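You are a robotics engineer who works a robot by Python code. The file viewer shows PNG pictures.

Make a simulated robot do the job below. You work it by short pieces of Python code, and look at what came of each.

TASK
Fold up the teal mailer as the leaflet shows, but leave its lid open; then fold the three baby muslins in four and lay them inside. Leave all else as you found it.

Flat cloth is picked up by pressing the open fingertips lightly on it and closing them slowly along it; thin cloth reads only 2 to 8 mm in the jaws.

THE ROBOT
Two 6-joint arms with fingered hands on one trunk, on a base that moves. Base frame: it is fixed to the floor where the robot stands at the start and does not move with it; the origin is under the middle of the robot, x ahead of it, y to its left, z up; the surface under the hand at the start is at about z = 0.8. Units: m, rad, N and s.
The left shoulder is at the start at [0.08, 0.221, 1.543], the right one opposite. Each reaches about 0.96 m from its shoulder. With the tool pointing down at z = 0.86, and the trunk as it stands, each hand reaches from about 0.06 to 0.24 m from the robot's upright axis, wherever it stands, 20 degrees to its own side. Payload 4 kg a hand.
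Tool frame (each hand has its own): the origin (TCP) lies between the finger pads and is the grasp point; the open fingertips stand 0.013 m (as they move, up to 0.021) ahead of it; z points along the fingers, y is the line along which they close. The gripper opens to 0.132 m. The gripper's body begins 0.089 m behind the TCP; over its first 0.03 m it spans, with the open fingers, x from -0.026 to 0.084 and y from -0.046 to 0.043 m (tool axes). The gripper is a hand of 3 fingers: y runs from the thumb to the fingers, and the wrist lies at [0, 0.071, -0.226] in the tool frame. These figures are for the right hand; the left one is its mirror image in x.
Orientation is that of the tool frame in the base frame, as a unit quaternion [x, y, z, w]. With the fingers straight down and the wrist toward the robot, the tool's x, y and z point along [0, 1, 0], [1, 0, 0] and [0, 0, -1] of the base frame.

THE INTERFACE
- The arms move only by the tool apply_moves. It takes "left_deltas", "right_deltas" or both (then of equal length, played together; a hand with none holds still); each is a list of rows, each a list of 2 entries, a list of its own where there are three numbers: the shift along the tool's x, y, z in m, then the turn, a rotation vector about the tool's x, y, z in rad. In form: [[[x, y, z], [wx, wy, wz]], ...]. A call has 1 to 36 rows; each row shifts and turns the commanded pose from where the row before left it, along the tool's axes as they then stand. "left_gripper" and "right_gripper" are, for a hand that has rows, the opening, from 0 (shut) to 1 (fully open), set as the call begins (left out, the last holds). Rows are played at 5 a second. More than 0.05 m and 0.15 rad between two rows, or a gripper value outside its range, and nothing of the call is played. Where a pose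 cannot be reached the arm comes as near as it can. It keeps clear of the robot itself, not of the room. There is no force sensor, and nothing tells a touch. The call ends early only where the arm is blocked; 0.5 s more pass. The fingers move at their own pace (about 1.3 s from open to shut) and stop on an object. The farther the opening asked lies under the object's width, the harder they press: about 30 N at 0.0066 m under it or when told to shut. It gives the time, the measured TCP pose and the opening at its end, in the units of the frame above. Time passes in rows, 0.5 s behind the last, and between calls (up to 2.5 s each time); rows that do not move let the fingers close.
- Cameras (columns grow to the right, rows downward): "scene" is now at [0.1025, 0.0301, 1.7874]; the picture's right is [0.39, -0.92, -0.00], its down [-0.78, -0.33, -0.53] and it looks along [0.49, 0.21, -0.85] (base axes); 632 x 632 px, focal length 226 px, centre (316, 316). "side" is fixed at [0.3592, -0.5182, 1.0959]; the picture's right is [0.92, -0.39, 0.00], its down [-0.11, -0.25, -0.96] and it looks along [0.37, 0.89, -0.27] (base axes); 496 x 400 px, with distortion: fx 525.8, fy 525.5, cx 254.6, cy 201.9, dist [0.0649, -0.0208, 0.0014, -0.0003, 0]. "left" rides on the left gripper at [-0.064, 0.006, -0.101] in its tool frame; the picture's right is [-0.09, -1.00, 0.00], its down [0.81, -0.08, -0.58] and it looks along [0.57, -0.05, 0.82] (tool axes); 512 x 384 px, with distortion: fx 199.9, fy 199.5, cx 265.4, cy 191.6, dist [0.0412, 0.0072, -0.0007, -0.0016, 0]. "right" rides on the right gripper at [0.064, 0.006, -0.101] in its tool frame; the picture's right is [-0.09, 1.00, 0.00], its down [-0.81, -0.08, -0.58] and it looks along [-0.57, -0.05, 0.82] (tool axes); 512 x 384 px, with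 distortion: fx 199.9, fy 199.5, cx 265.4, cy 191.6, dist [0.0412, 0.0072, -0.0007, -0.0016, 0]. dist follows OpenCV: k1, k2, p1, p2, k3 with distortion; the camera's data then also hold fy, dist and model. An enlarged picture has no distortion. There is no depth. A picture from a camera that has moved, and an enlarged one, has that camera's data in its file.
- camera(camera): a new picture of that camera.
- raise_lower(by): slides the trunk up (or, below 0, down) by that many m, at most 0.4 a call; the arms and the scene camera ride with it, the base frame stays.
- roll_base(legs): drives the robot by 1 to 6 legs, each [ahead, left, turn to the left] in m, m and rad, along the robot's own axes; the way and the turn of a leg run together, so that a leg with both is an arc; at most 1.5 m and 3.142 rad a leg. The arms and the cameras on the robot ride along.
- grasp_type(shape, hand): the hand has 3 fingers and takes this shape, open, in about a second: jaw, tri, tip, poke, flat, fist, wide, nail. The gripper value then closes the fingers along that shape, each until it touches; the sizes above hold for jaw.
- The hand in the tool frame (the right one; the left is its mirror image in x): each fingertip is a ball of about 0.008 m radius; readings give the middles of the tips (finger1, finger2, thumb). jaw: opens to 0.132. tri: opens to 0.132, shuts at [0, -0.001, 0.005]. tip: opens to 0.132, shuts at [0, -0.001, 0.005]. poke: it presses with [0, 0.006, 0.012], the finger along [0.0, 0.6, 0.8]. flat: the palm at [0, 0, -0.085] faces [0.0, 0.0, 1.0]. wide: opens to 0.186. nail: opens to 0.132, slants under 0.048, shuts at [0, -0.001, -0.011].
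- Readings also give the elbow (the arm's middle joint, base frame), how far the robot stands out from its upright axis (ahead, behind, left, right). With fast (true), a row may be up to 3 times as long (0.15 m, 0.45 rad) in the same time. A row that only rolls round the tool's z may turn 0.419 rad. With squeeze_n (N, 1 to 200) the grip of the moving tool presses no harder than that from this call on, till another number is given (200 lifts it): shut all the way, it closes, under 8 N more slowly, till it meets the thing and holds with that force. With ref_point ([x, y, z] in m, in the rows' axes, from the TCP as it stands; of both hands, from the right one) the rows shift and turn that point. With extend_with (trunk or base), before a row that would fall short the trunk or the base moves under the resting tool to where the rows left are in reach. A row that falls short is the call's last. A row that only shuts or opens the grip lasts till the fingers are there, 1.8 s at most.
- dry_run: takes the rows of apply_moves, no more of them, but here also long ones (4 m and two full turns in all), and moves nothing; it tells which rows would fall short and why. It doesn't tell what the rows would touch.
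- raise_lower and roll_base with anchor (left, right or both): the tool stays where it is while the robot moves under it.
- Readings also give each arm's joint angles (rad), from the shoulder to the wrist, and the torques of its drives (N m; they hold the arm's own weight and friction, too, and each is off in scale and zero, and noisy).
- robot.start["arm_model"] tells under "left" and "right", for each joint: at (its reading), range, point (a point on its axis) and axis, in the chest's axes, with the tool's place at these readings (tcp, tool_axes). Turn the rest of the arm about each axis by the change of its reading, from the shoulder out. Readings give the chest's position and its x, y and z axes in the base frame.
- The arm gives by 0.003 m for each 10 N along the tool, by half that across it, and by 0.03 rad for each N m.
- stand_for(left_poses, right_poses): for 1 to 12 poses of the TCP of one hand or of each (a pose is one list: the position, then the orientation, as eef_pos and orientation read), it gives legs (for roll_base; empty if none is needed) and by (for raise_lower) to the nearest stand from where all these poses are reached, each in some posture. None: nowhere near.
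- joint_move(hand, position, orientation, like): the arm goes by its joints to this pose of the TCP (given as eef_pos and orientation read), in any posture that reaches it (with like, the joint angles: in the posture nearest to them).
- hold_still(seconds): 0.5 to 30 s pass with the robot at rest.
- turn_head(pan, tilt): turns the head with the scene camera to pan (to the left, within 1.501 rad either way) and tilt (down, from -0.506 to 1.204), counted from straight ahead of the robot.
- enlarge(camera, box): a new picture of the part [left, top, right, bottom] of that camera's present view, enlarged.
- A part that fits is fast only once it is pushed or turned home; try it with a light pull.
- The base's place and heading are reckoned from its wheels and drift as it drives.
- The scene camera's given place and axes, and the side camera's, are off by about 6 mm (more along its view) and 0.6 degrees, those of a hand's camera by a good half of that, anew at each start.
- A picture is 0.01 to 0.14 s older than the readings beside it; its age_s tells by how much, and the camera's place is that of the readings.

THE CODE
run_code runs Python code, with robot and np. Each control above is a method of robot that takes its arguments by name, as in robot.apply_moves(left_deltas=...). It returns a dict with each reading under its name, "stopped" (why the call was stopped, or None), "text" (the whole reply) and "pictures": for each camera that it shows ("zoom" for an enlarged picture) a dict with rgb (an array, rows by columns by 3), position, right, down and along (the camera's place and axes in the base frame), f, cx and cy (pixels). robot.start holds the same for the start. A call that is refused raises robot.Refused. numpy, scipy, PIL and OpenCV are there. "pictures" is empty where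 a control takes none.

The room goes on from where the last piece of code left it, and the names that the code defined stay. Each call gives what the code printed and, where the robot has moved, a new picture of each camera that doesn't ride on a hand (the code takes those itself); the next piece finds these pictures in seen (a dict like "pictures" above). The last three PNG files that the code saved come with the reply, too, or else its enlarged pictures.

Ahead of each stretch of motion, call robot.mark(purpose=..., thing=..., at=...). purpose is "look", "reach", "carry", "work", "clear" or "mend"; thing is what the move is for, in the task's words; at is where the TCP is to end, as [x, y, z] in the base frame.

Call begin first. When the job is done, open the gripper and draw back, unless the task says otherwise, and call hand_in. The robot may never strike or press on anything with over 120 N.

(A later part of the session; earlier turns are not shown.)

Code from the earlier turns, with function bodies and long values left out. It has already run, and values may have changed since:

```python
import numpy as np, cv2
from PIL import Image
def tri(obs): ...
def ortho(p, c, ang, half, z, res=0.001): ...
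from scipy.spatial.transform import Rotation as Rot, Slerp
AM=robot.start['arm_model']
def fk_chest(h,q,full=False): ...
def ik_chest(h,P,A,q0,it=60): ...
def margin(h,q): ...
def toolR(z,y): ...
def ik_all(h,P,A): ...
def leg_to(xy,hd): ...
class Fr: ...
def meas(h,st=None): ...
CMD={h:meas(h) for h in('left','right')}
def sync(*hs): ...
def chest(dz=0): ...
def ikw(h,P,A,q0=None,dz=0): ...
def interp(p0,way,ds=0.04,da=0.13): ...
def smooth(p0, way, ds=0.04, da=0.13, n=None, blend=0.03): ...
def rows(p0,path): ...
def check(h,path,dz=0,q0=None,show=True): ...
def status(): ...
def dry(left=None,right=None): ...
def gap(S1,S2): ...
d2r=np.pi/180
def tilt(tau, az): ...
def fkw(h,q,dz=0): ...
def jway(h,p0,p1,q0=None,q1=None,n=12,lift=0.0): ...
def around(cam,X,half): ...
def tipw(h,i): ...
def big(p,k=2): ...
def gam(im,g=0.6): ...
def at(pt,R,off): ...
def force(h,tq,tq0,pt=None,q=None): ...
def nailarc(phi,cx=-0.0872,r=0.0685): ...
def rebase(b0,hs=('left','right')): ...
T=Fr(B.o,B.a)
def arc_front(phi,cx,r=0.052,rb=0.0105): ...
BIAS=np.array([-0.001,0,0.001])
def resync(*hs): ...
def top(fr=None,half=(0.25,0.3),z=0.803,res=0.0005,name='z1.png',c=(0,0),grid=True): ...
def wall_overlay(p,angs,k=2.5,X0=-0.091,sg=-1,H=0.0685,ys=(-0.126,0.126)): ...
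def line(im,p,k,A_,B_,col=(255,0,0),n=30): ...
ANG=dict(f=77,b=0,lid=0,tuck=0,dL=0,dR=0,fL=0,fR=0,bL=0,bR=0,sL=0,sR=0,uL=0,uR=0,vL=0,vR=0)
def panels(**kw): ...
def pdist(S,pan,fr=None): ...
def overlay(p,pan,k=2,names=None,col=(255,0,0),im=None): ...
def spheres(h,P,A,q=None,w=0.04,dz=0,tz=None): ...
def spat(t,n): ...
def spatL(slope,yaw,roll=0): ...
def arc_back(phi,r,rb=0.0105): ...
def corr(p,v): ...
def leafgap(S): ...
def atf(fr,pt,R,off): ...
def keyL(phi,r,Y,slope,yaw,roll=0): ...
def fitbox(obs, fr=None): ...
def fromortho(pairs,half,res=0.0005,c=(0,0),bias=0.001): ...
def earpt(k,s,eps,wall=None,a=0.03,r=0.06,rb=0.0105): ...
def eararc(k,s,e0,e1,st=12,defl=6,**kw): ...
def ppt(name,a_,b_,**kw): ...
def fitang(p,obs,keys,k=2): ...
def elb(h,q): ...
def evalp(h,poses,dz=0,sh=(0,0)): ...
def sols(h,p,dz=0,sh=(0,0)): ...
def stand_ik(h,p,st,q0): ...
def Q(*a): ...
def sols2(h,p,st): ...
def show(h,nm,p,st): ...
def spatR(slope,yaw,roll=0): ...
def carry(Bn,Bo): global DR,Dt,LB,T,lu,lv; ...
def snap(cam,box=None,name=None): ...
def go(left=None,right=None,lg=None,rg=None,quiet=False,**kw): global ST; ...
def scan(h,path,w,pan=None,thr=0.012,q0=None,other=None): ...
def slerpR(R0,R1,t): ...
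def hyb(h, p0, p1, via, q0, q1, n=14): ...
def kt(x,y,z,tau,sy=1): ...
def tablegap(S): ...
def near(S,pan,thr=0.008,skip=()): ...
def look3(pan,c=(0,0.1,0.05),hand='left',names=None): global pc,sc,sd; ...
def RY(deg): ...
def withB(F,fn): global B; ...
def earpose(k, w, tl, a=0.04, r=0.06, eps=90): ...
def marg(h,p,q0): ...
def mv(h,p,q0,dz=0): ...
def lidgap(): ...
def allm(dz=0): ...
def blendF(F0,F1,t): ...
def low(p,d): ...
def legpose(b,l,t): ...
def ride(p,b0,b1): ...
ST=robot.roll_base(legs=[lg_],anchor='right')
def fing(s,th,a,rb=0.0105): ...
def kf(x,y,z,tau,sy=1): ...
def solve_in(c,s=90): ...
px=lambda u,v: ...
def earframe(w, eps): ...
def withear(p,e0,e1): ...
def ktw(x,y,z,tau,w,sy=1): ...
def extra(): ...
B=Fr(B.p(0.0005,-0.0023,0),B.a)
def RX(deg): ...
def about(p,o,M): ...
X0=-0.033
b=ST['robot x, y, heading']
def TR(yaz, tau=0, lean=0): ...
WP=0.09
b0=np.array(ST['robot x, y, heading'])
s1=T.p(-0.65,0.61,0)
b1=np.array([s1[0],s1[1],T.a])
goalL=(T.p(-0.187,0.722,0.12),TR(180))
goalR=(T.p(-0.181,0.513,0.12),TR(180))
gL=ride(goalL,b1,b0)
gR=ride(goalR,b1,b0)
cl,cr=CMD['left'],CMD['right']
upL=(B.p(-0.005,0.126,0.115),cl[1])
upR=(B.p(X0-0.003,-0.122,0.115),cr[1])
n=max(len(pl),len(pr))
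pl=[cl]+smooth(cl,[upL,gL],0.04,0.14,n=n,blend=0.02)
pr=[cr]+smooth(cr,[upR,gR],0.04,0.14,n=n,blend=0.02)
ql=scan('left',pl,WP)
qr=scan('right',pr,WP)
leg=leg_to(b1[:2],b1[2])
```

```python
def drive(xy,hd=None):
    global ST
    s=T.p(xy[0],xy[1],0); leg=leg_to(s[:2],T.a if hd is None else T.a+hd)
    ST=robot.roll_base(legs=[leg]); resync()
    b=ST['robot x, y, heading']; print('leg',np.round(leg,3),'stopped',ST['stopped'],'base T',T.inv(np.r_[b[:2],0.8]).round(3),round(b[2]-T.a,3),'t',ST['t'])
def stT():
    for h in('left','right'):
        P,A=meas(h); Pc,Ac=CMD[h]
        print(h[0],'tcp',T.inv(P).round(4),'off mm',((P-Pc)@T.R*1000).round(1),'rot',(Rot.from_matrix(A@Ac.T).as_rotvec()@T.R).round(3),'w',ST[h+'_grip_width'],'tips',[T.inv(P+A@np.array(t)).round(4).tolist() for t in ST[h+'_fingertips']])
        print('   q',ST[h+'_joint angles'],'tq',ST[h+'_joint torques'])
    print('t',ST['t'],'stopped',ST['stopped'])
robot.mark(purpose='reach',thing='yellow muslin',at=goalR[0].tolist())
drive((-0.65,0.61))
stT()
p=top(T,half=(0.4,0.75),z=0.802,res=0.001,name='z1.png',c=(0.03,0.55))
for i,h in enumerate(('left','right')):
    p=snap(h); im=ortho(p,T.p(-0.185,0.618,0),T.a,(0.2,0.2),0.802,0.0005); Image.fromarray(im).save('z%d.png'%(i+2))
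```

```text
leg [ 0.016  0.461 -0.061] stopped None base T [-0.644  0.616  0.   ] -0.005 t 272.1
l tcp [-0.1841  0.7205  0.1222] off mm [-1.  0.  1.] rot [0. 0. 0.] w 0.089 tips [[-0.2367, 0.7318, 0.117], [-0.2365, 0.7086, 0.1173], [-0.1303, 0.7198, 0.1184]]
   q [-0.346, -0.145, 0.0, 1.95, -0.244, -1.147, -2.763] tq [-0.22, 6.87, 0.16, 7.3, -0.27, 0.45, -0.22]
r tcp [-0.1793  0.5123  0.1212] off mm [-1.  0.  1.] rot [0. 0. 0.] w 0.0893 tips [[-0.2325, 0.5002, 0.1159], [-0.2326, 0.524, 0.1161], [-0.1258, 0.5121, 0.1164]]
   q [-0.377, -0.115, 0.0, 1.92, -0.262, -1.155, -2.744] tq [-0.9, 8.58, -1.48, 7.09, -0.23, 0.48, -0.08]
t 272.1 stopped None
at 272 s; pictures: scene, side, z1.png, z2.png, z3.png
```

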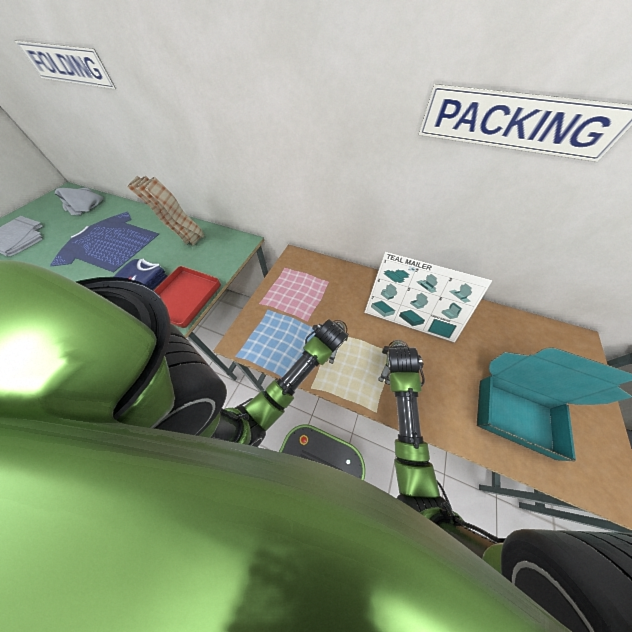

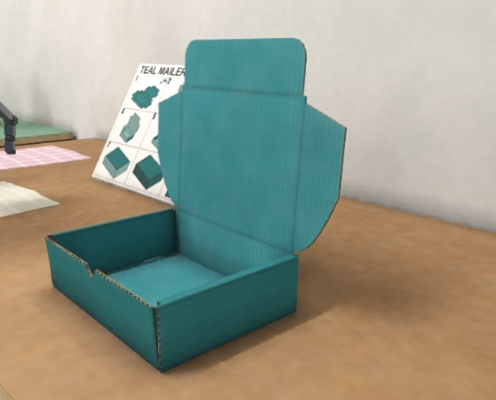

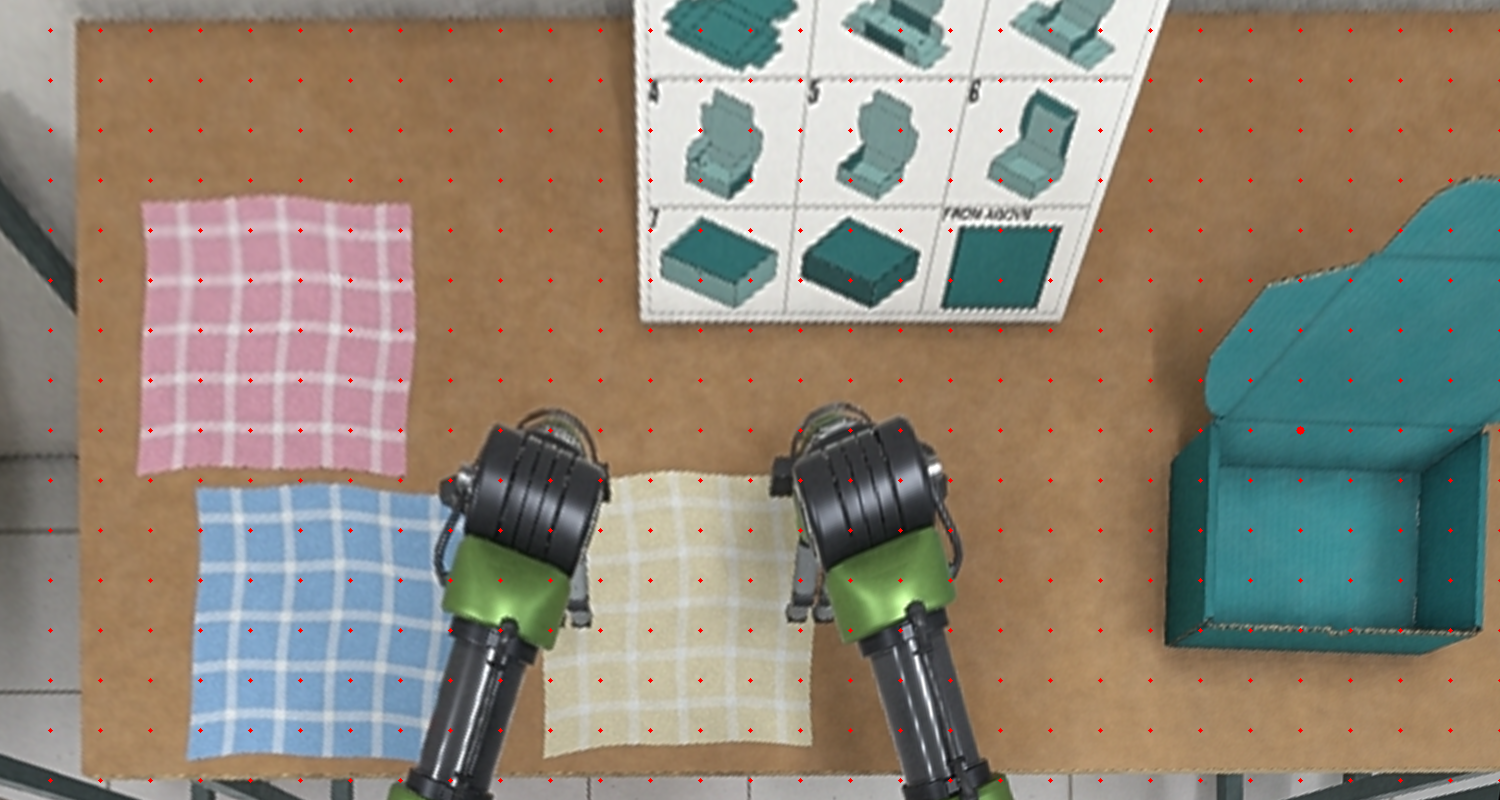

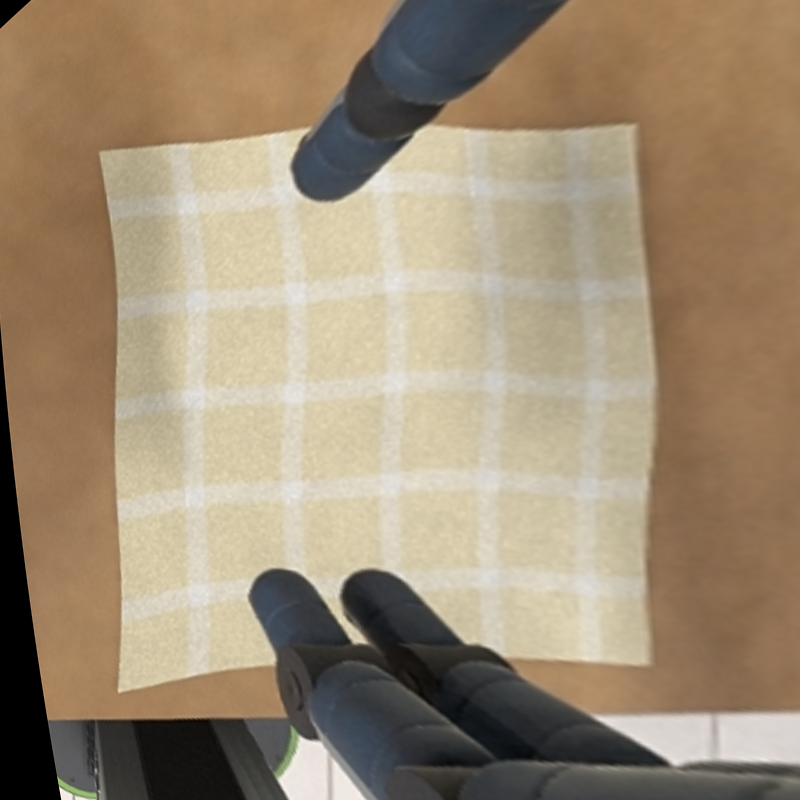

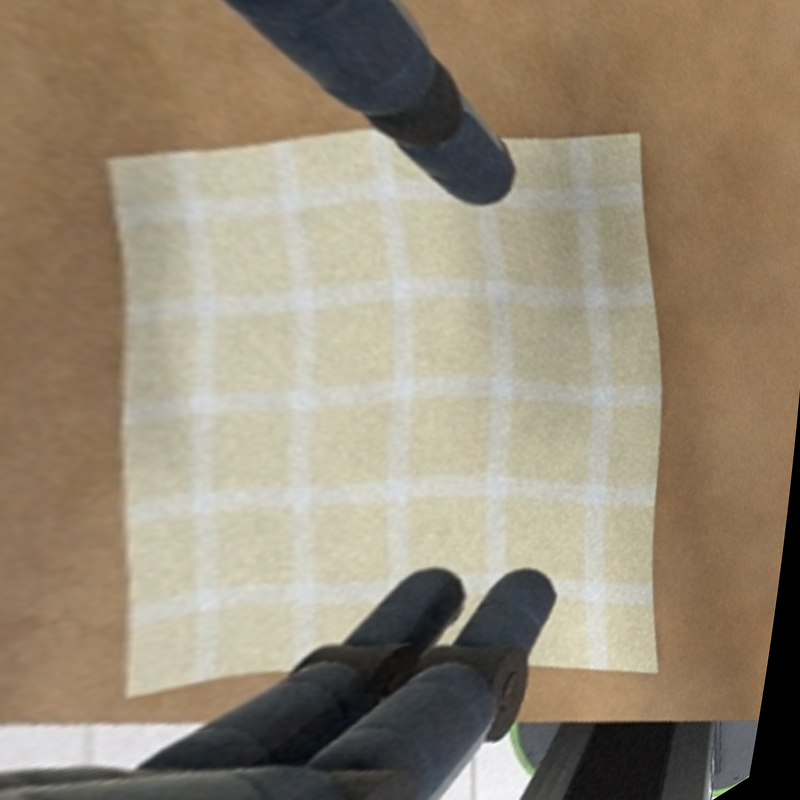

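```python
def tp(x,y,z,yaz,tau=0,lean=0): return (T.p(x,y,z)-T.R@BIAS,TR(yaz,tau,lean))
def handview(c,half=0.2,z=0.802,hands=('left','right'),first=1):
    for i,h in enumerate(hands):
        p=snap(h); im=ortho(p,T.p(c[0],c[1],0),T.a,(half,half),z,0.0005); Image.fromarray(im).save('z%d.png'%(i+first))
AZ=181.9; PL=(-0.191,0.729); PR=(-0.184,0.519)
pl=smooth(CMD['left'],[tp(*PL,0.022,AZ,0.5)],0.035,0.1,n=4)+[tp(*PL,0.015,AZ,0.5),tp(*PL,0.0115,AZ,0.5)]
pr=smooth(CMD['right'],[tp(*PR,0.022,AZ,0.5)],0.035,0.1,n=4)+[tp(*PR,0.015,AZ,0.5),tp(*PR,0.0115,AZ,0.5)]
robot.mark(purpose='reach',thing='yellow muslin',at=pr[-1][0].tolist())
go(left=pl,right=pr,quiet=True); stT()
for i,h in enumerate(('left','right')): Image.fromarray(big(snap(h),2)).save('z%d.png'%(i+1))
p=snap('side',[0,130,130,240]); Image.fromarray(big(p,2)).save('z3.png')
```

```text
l tcp [-0.1908  0.7305  0.0143] off mm [-0.8  1.5  3.8] rot [-0.002 -0.003 -0.001] w 0.0887 tips [[-0.2438, 0.7401, 0.0095], [-0.2428, 0.717, 0.0097], [-0.137, 0.7315, 0.0101]]
   q [-0.333, -0.15, 0.0, 1.641, -0.309, -0.853, -2.644] tq [-0.12, 4.7, 0.3, 4.62, -0.03, 0.06, -0.32]
r tcp [-0.1839  0.5208  0.0143] off mm [-0.9  1.8  3.8] rot [-0.006 -0.003 -0.004] w 0.089 tips [[-0.2368, 0.507, 0.0093], [-0.2377, 0.5308, 0.0093], [-0.1305, 0.5223, 0.0093]]
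   q [-0.393, -0.108, 0.0, 1.599, -0.307, -0.855, -2.66] tq [-0.41, 5.85, -1.21, 4.98, -0.01, -0.07, -0.16]
t 273.6 stopped None
at 274 s; pictures: scene, side, z1.png, z2.png, z3.png
```

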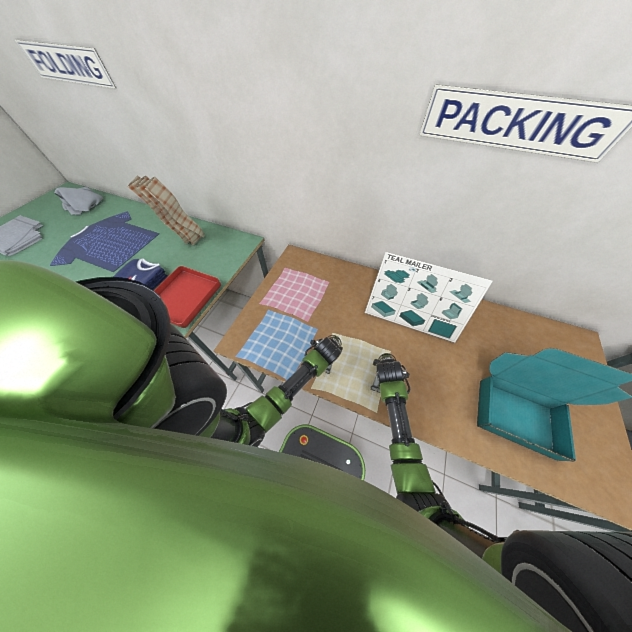

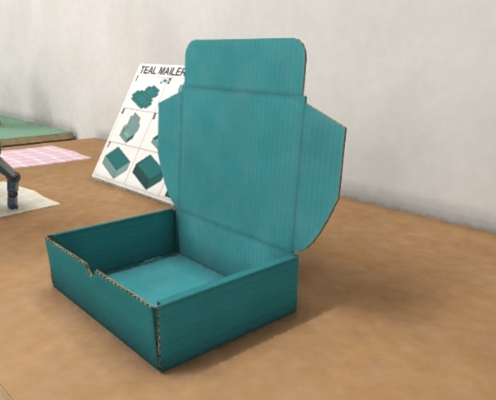

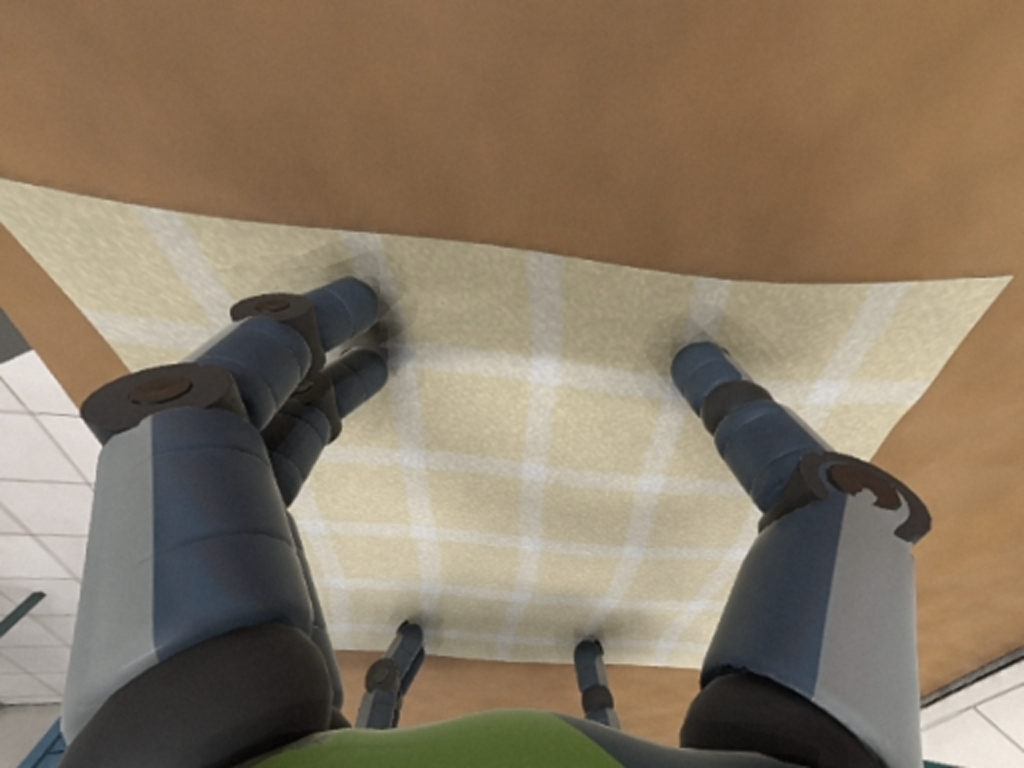

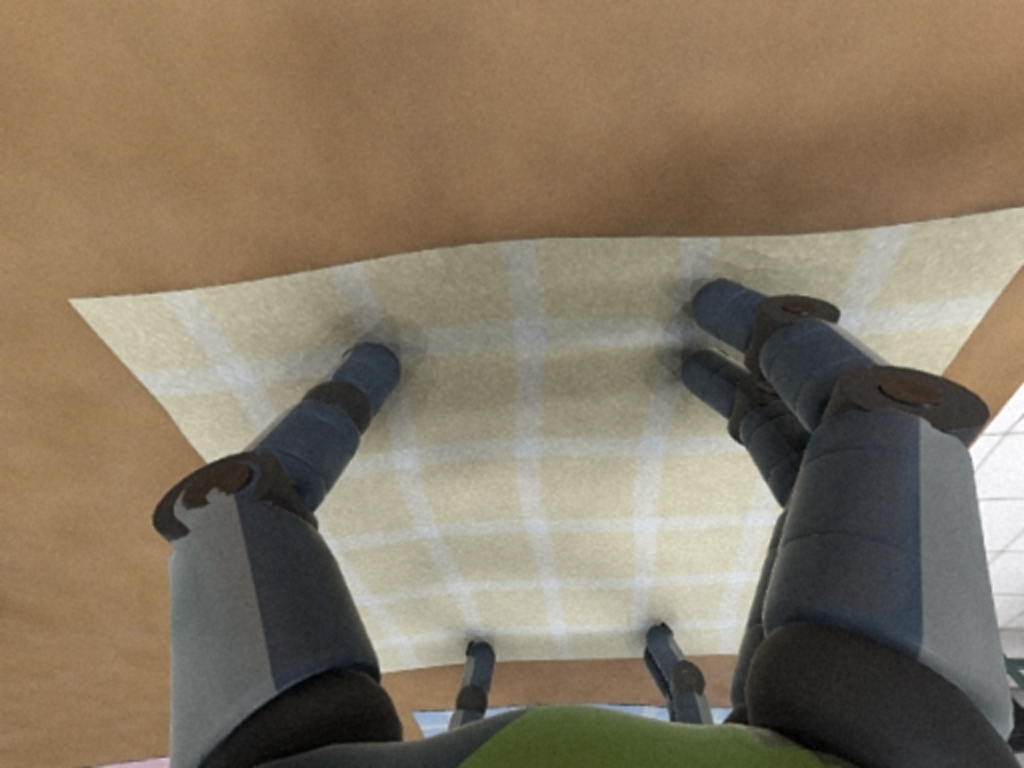

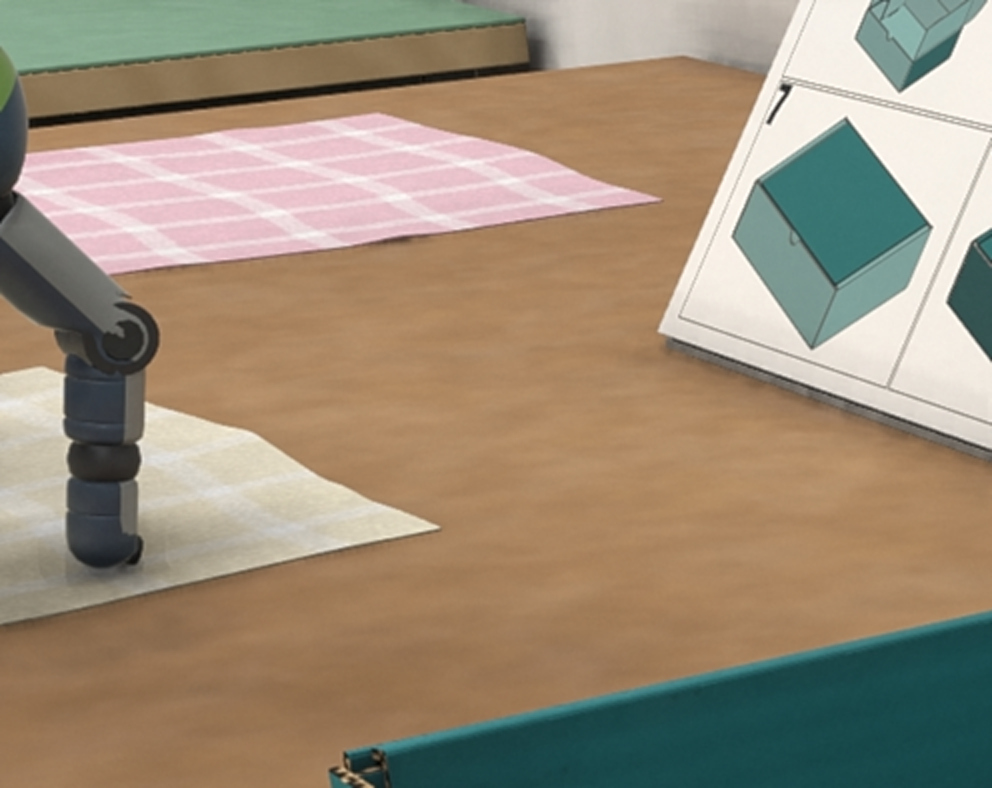

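```python
def close_to(ws,hands=('left','right'),**kw):
    for w_ in ws:
        a={h:[CMD[h]] for h in hands}
        go(**a,**{h[0]+'g':w_/0.132 for h in hands},quiet=True,**kw)
        print('w',w_,[ST[h+'_grip_width'] for h in hands],ST['t'])
def hv():
    for i,h in enumerate(('left','right')): Image.fromarray(big(snap(h),2)).save('z%d.png'%(i+1))
robot.mark(purpose='work',thing='yellow muslin, pinch along its middle',at=CMD['right'][0].tolist())
close_to([0.078,0.064]); stT(); hv()
p=snap('side',[0,130,130,240]); Image.fromarray(big(p,2)).save('z3.png')
```

```text
w 0.078 [0.0462, 0.0453] 274.4
w 0.064 [0.0639, 0.0645] 278.9
l tcp [-0.1901  0.7304  0.015 ] off mm [-0.1  1.4  4.5] rot [-0.001 -0.007 -0.001] w 0.0639 tips [[-0.2294, 0.7408, 0.0097], [-0.2295, 0.717, 0.0101], [-0.1495, 0.7323, 0.0109]]
   q [-0.335, -0.15, 0.0, 1.642, -0.314, -0.853, -2.641] tq [-0.57, 3.36, 0.36, 3.62, 0.05, -0.02, -0.17]
r tcp [-0.1838  0.5208  0.0147] off mm [-0.8  1.8  4.2] rot [-0.006 -0.001 -0.004] w 0.0645 tips [[-0.2238, 0.5075, 0.0105], [-0.2239, 0.5314, 0.0098], [-0.1418, 0.5215, 0.0107]]
   q [-0.393, -0.106, 0.0, 1.6, -0.304, -0.86, -2.662] tq [-0.75, 5.9, -1.49, 4.64, -0.14, 0.18, -0.09]
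t 278.9 stopped None
at 279 s; pictures: scene, side, z1.png, z2.png, z3.png
```

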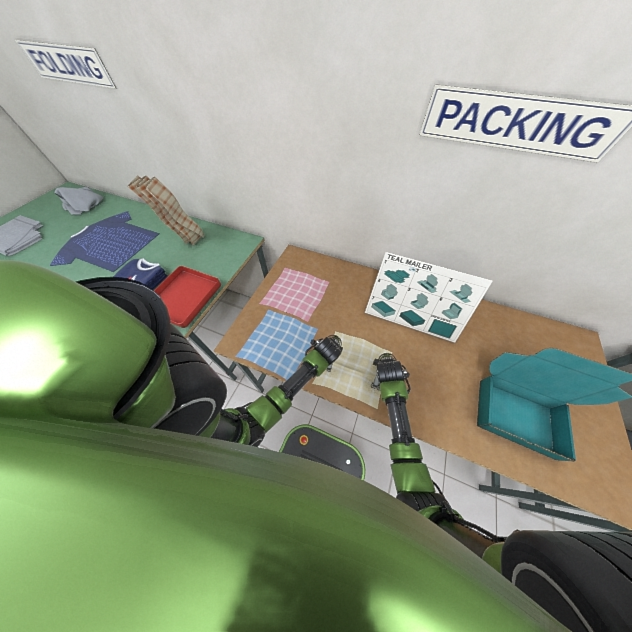

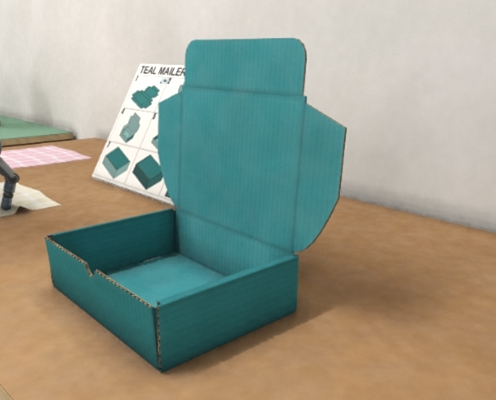

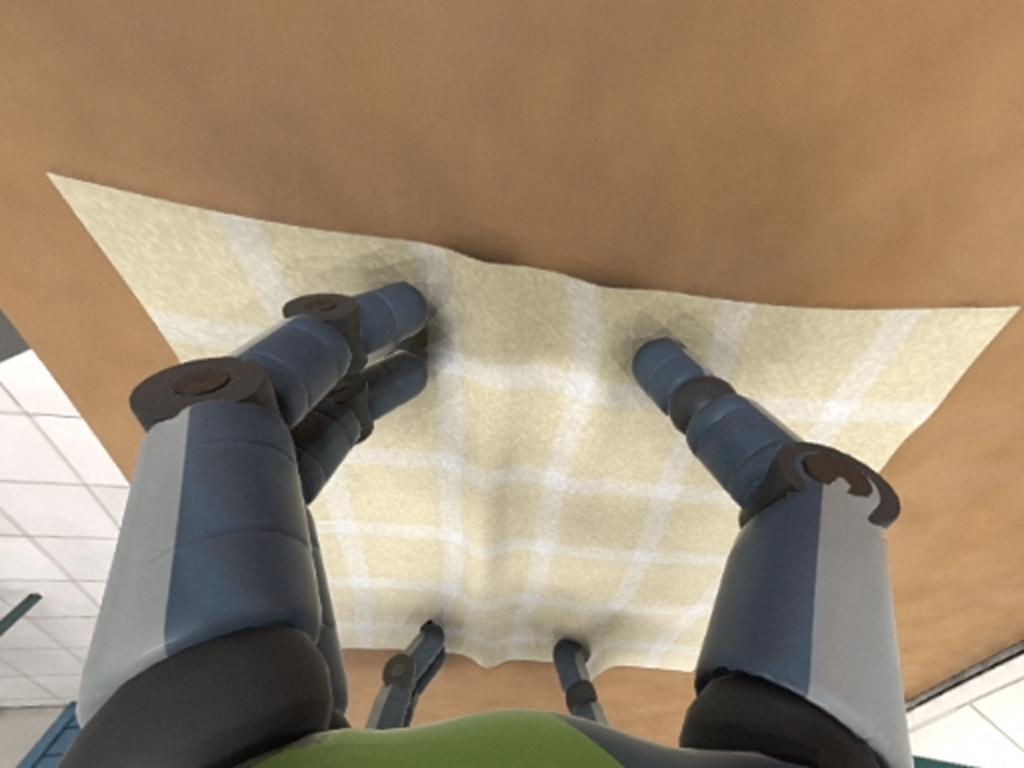

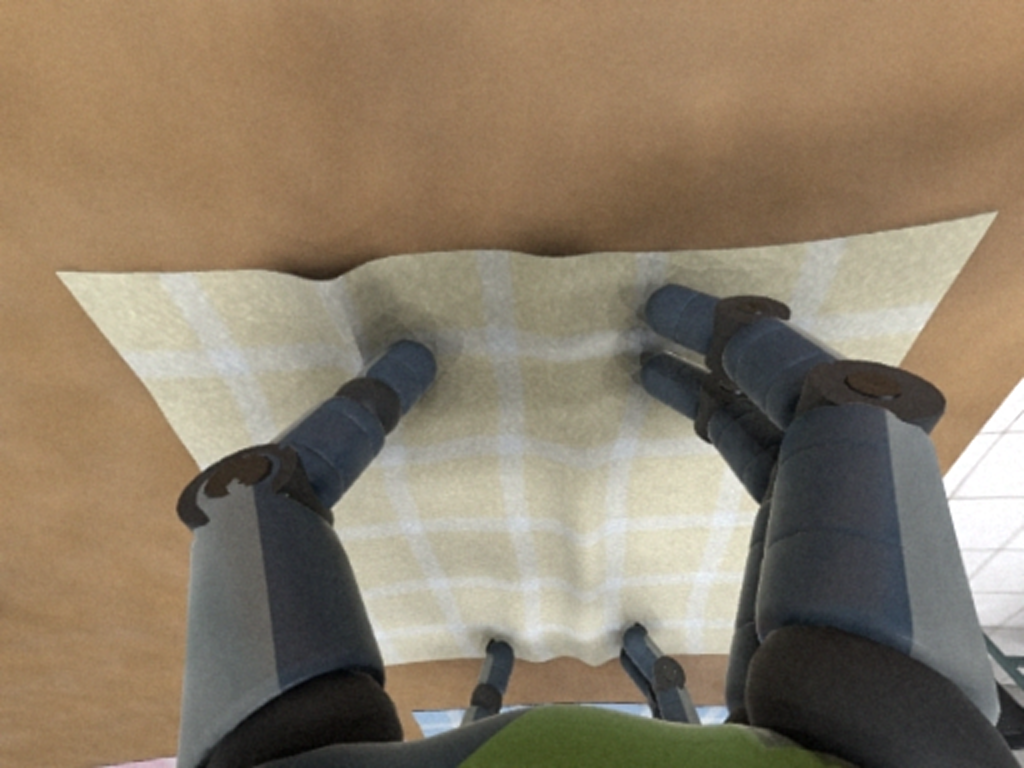

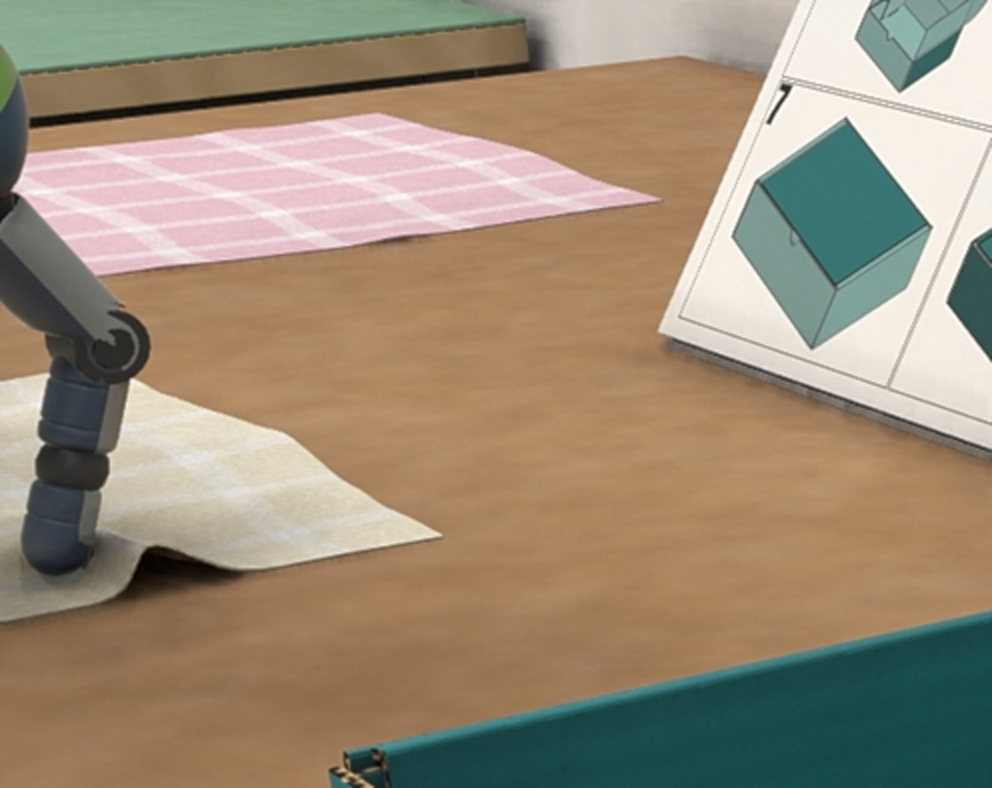

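```python
PL=(-0.1775,0.7295); PR=(-0.1745,0.5195); wl,wr=0.087,0.083
up={h:(CMD[h][0]+[0,0,0.018],CMD[h][1]) for h in CMD}
robot.mark(purpose='mend',thing='yellow muslin, pinch along its middle',at=tp(*PR,0.0115,AZ)[0].tolist())
go(left=[up['left']],right=[up['right']],quiet=True)
go(left=[tp(*PL,0.03,AZ,1.5)]*2+[tp(*PL,0.019,AZ,1.5),tp(*PL,0.0113,AZ,1.5)],right=[tp(*PR,0.03,AZ,1.5)]*2+[tp(*PR,0.019,AZ,1.5),tp(*PR,0.0113,AZ,1.5)],lg=wl/0.132,rg=wr/0.132,quiet=True)
stT(); hv()
p=snap('side',[0,130,130,240]); Image.fromarray(big(p,2)).save('z3.png')
```

```text
l tcp [-0.1777  0.7311  0.0148] off mm [-1.2  1.6  4.5] rot [-0.001 -0.013  0.   ] w 0.0871 tips [[-0.2284, 0.742, 0.0088], [-0.2278, 0.7179, 0.0088], [-0.1255, 0.732, 0.0097]]
   q [-0.318, -0.112, 0.0, 1.606, -0.293, -0.86, -2.667] tq [-1.49, 5.05, 0.01, 4.43, 0.08, 0.03, -0.1]
r tcp [-0.1744  0.5206  0.0144] off mm [-0.9  1.1  4.1] rot [-0.001 -0.013 -0.004] w 0.0818 tips [[-0.2234, 0.5067, 0.0102], [-0.2234, 0.5312, 0.0103], [-0.1241, 0.522, 0.0096]]
   q [-0.377, -0.079, 0.0, 1.571, -0.284, -0.859, -2.684] tq [-0.48, 5.95, -1.34, 4.25, 0.04, 0.04, -0.12]
t 281.9 stopped None
at 282 s; pictures: scene, side, z1.png, z2.png, z3.png
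```

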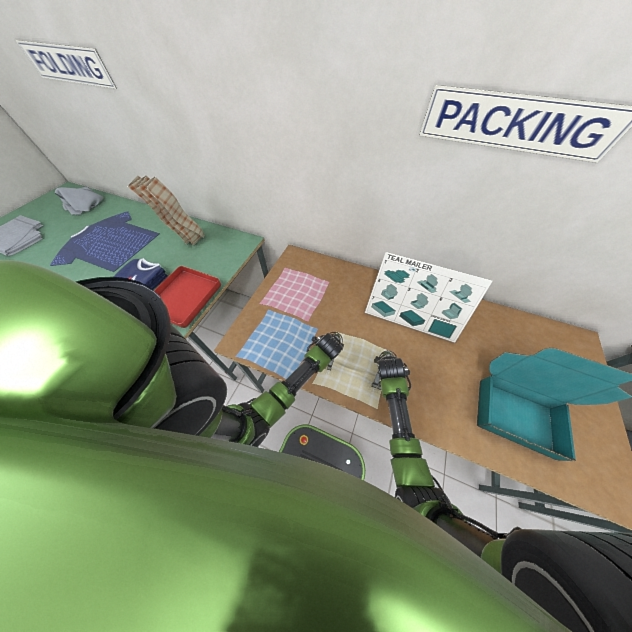

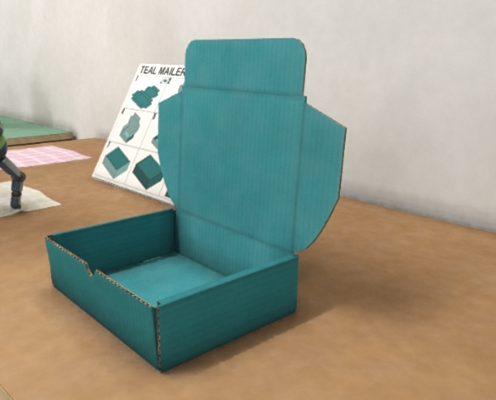

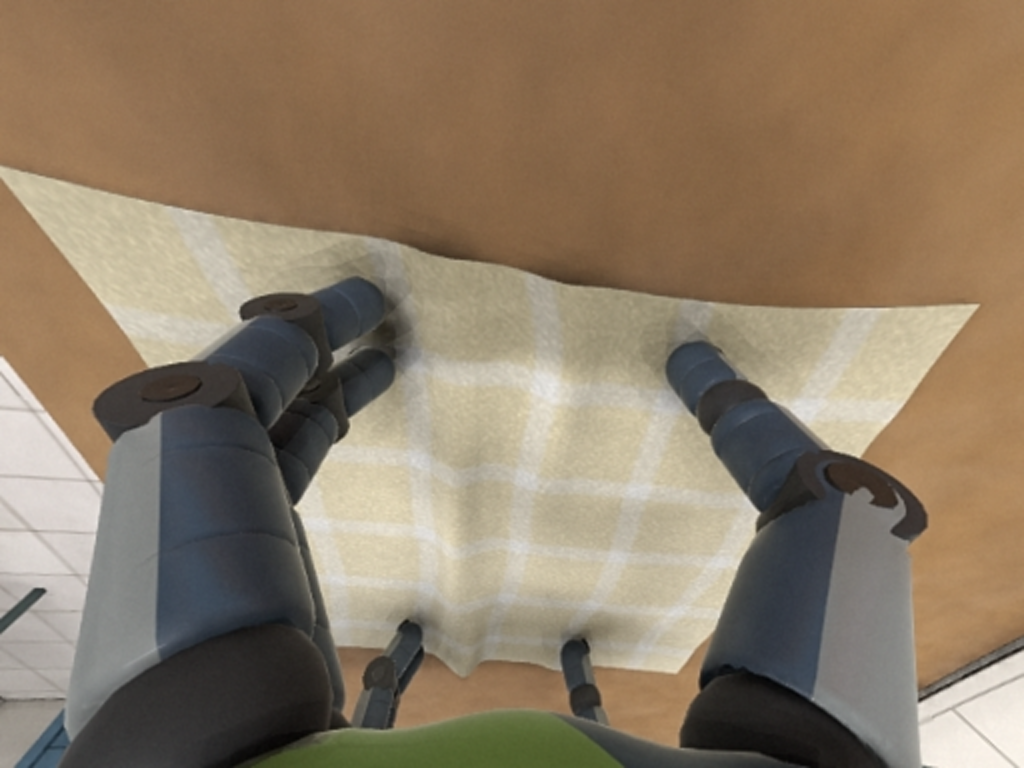

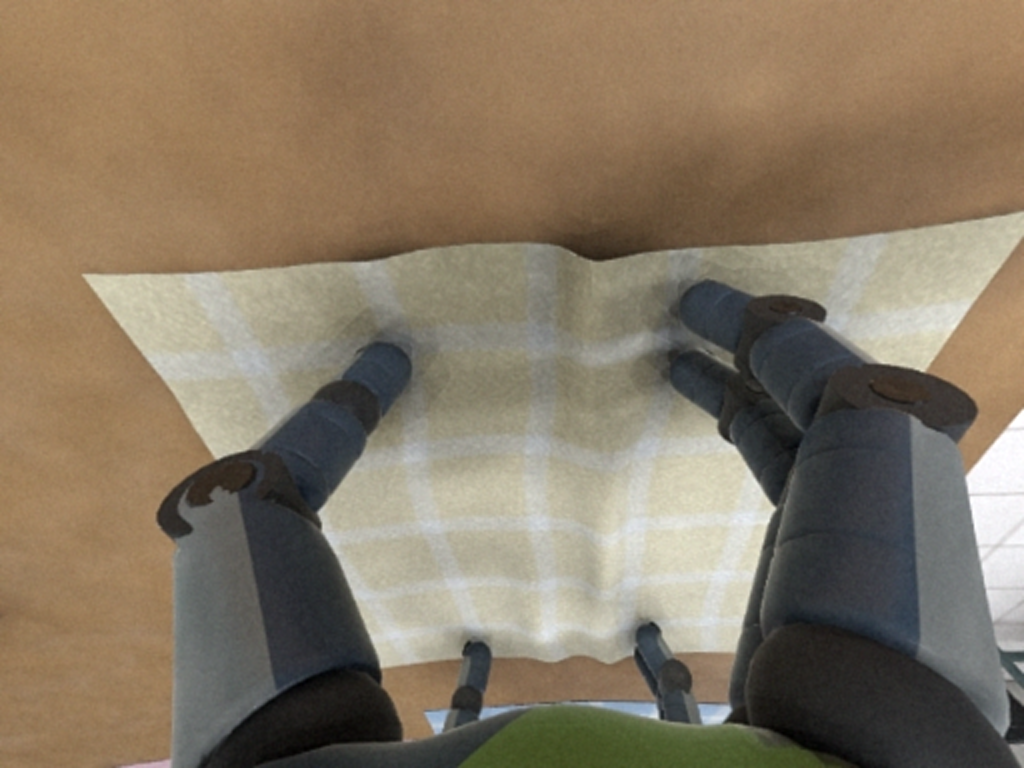

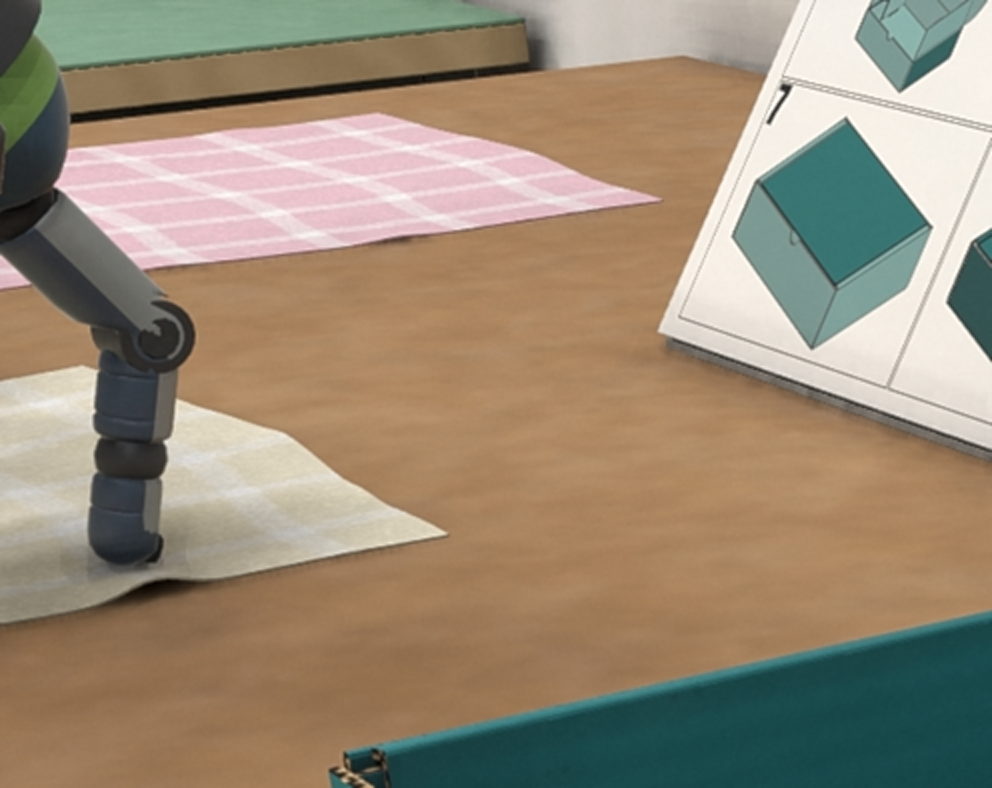

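```python
ts=[1.7,1.9,2.1,2.3,2.5,2.7,2.7,2.7]
robot.mark(purpose='work',thing='yellow muslin, pinch along its middle',at=CMD['right'][0].tolist())
go(left=[tp(*PL,0.0115,AZ,t) for t in ts],right=[tp(*PR,0.0115,AZ,t) for t in ts],lg=0.0,rg=0.0,squeeze_n=7,quiet=True)
stT(); hv()
p=snap('side',[0,130,130,240]); Image.fromarray(big(p,2)).save('z3.png')
```

```text
l tcp [-0.1751  0.7307  0.0156] off mm [1.4 1.2 5.1] rot [-0.003 -0.023 -0.001] w 0.0496 tips [[-0.2016, 0.7424, 0.0109], [-0.2, 0.7175, 0.0118], [-0.1345, 0.7319, 0.0099]]
   q [-0.311, -0.103, 0.0, 1.602, -0.278, -0.873, -2.683] tq [-1.19, 3.09, -0.03, 2.97, 0.27, -1.04, -0.21]
r tcp [-0.1731  0.5207  0.0149] off mm [0.4 1.2 4.4] rot [ 0.002 -0.02  -0.004] w 0.0518 tips [[-0.1959, 0.5083, 0.0105], [-0.1948, 0.5324, 0.0108], [-0.1265, 0.5218, 0.0099]]
   q [-0.372, -0.072, 0.0, 1.569, -0.269, -0.874, -2.697] tq [-0.79, 5.33, -1.45, 3.18, 0.19, -0.62, -0.09]
t 284.2 stopped None
at 285 s; pictures: scene, side, z1.png, z2.png, z3.png
```

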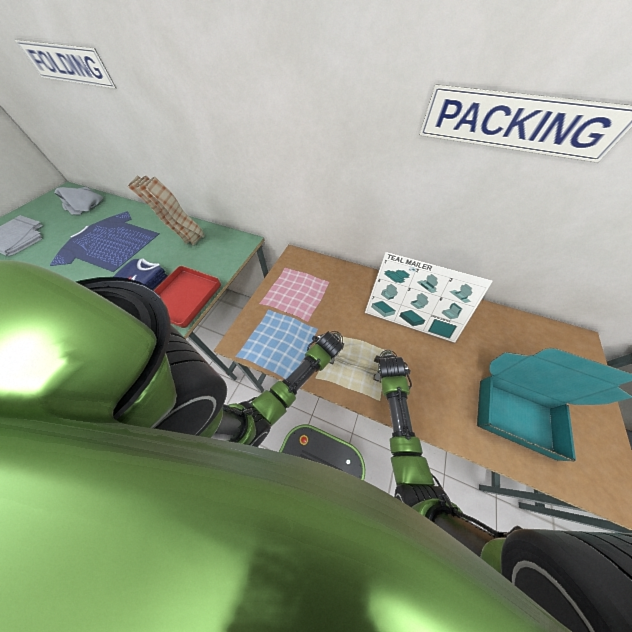

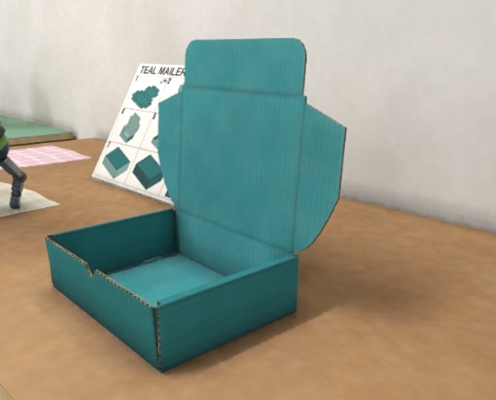

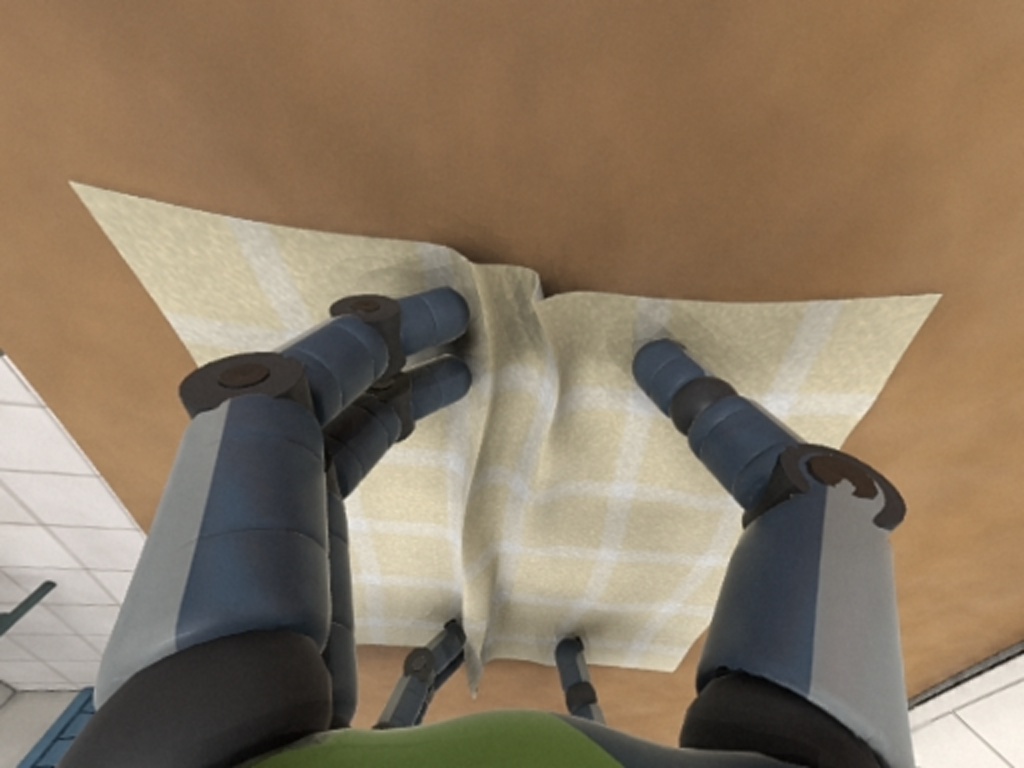

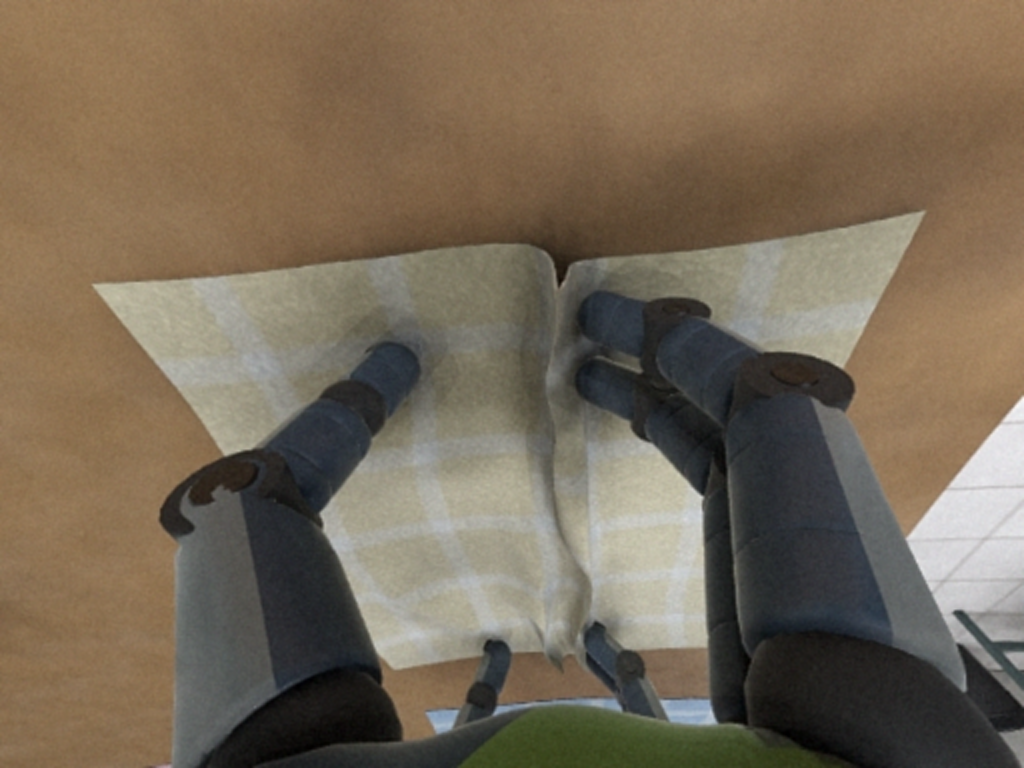

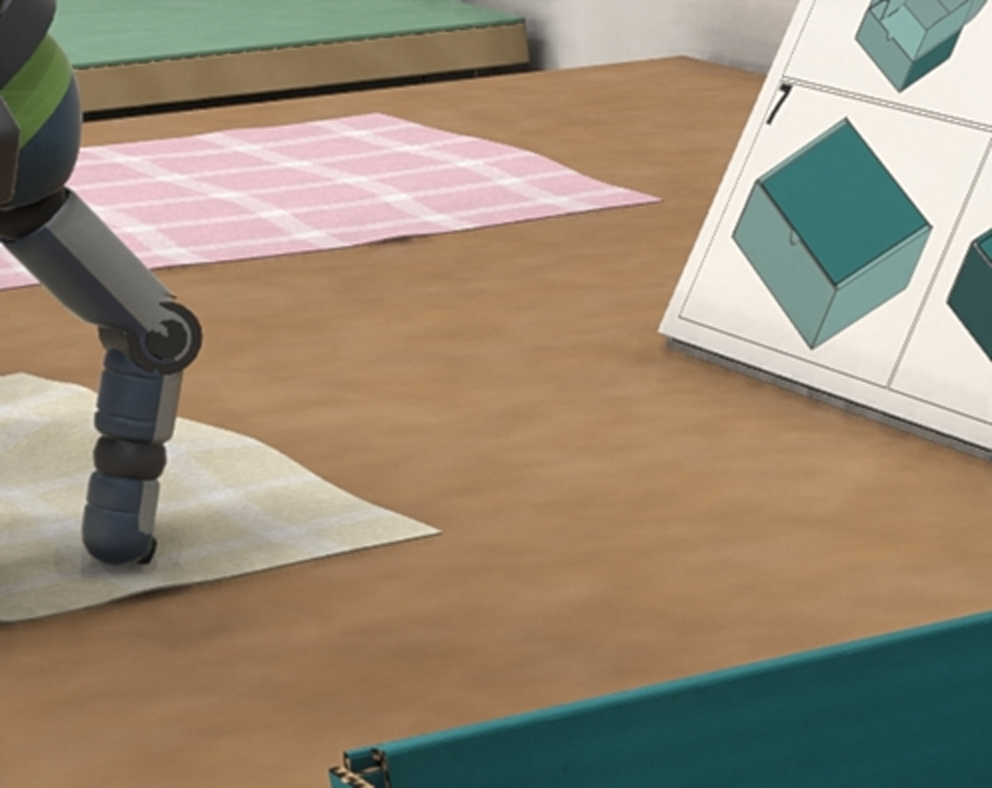

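```python
go(left=[tp(*PL,0.0122,AZ,2.4)]*5,right=[tp(*PR,0.0120,AZ,2.4)]*5,lg=0.0,rg=0.0,squeeze_n=30,quiet=True)
stT(); hv()
p=snap('side',[0,130,130,240]); Image.fromarray(big(p,2)).save('z3.png')
```

```text
l tcp [-0.1766  0.7302  0.0144] off mm [-0.1  0.7  3.2] rot [-0.005 -0.005 -0.001] w 0.0043 tips [[-0.1759, 0.7422, 0.0095], [-0.1741, 0.7178, 0.0109], [-0.1591, 0.7308, 0.0113]]
   q [-0.311, -0.099, 0.0, 1.599, -0.271, -0.885, -2.686] tq [-0.21, 5.09, -0.15, 4.99, -0.25, -0.02, -0.23]
r tcp [-0.174   0.5207  0.0136] off mm [-0.5  1.2  2.6] rot [ 0.001 -0.    -0.003] w 0.0124 tips [[-0.1618, 0.5096, 0.012], [-0.1655, 0.5328, 0.0118], [-0.149, 0.5212, 0.0115]]
   q [-0.37, -0.066, 0.0, 1.564, -0.26, -0.883, -2.704] tq [-0.32, 7.15, -1.69, 5.47, -0.34, -0.04, -0.21]
t 287.8 stopped None
at 288 s; pictures: scene, side, z1.png, z2.png, z3.png
```

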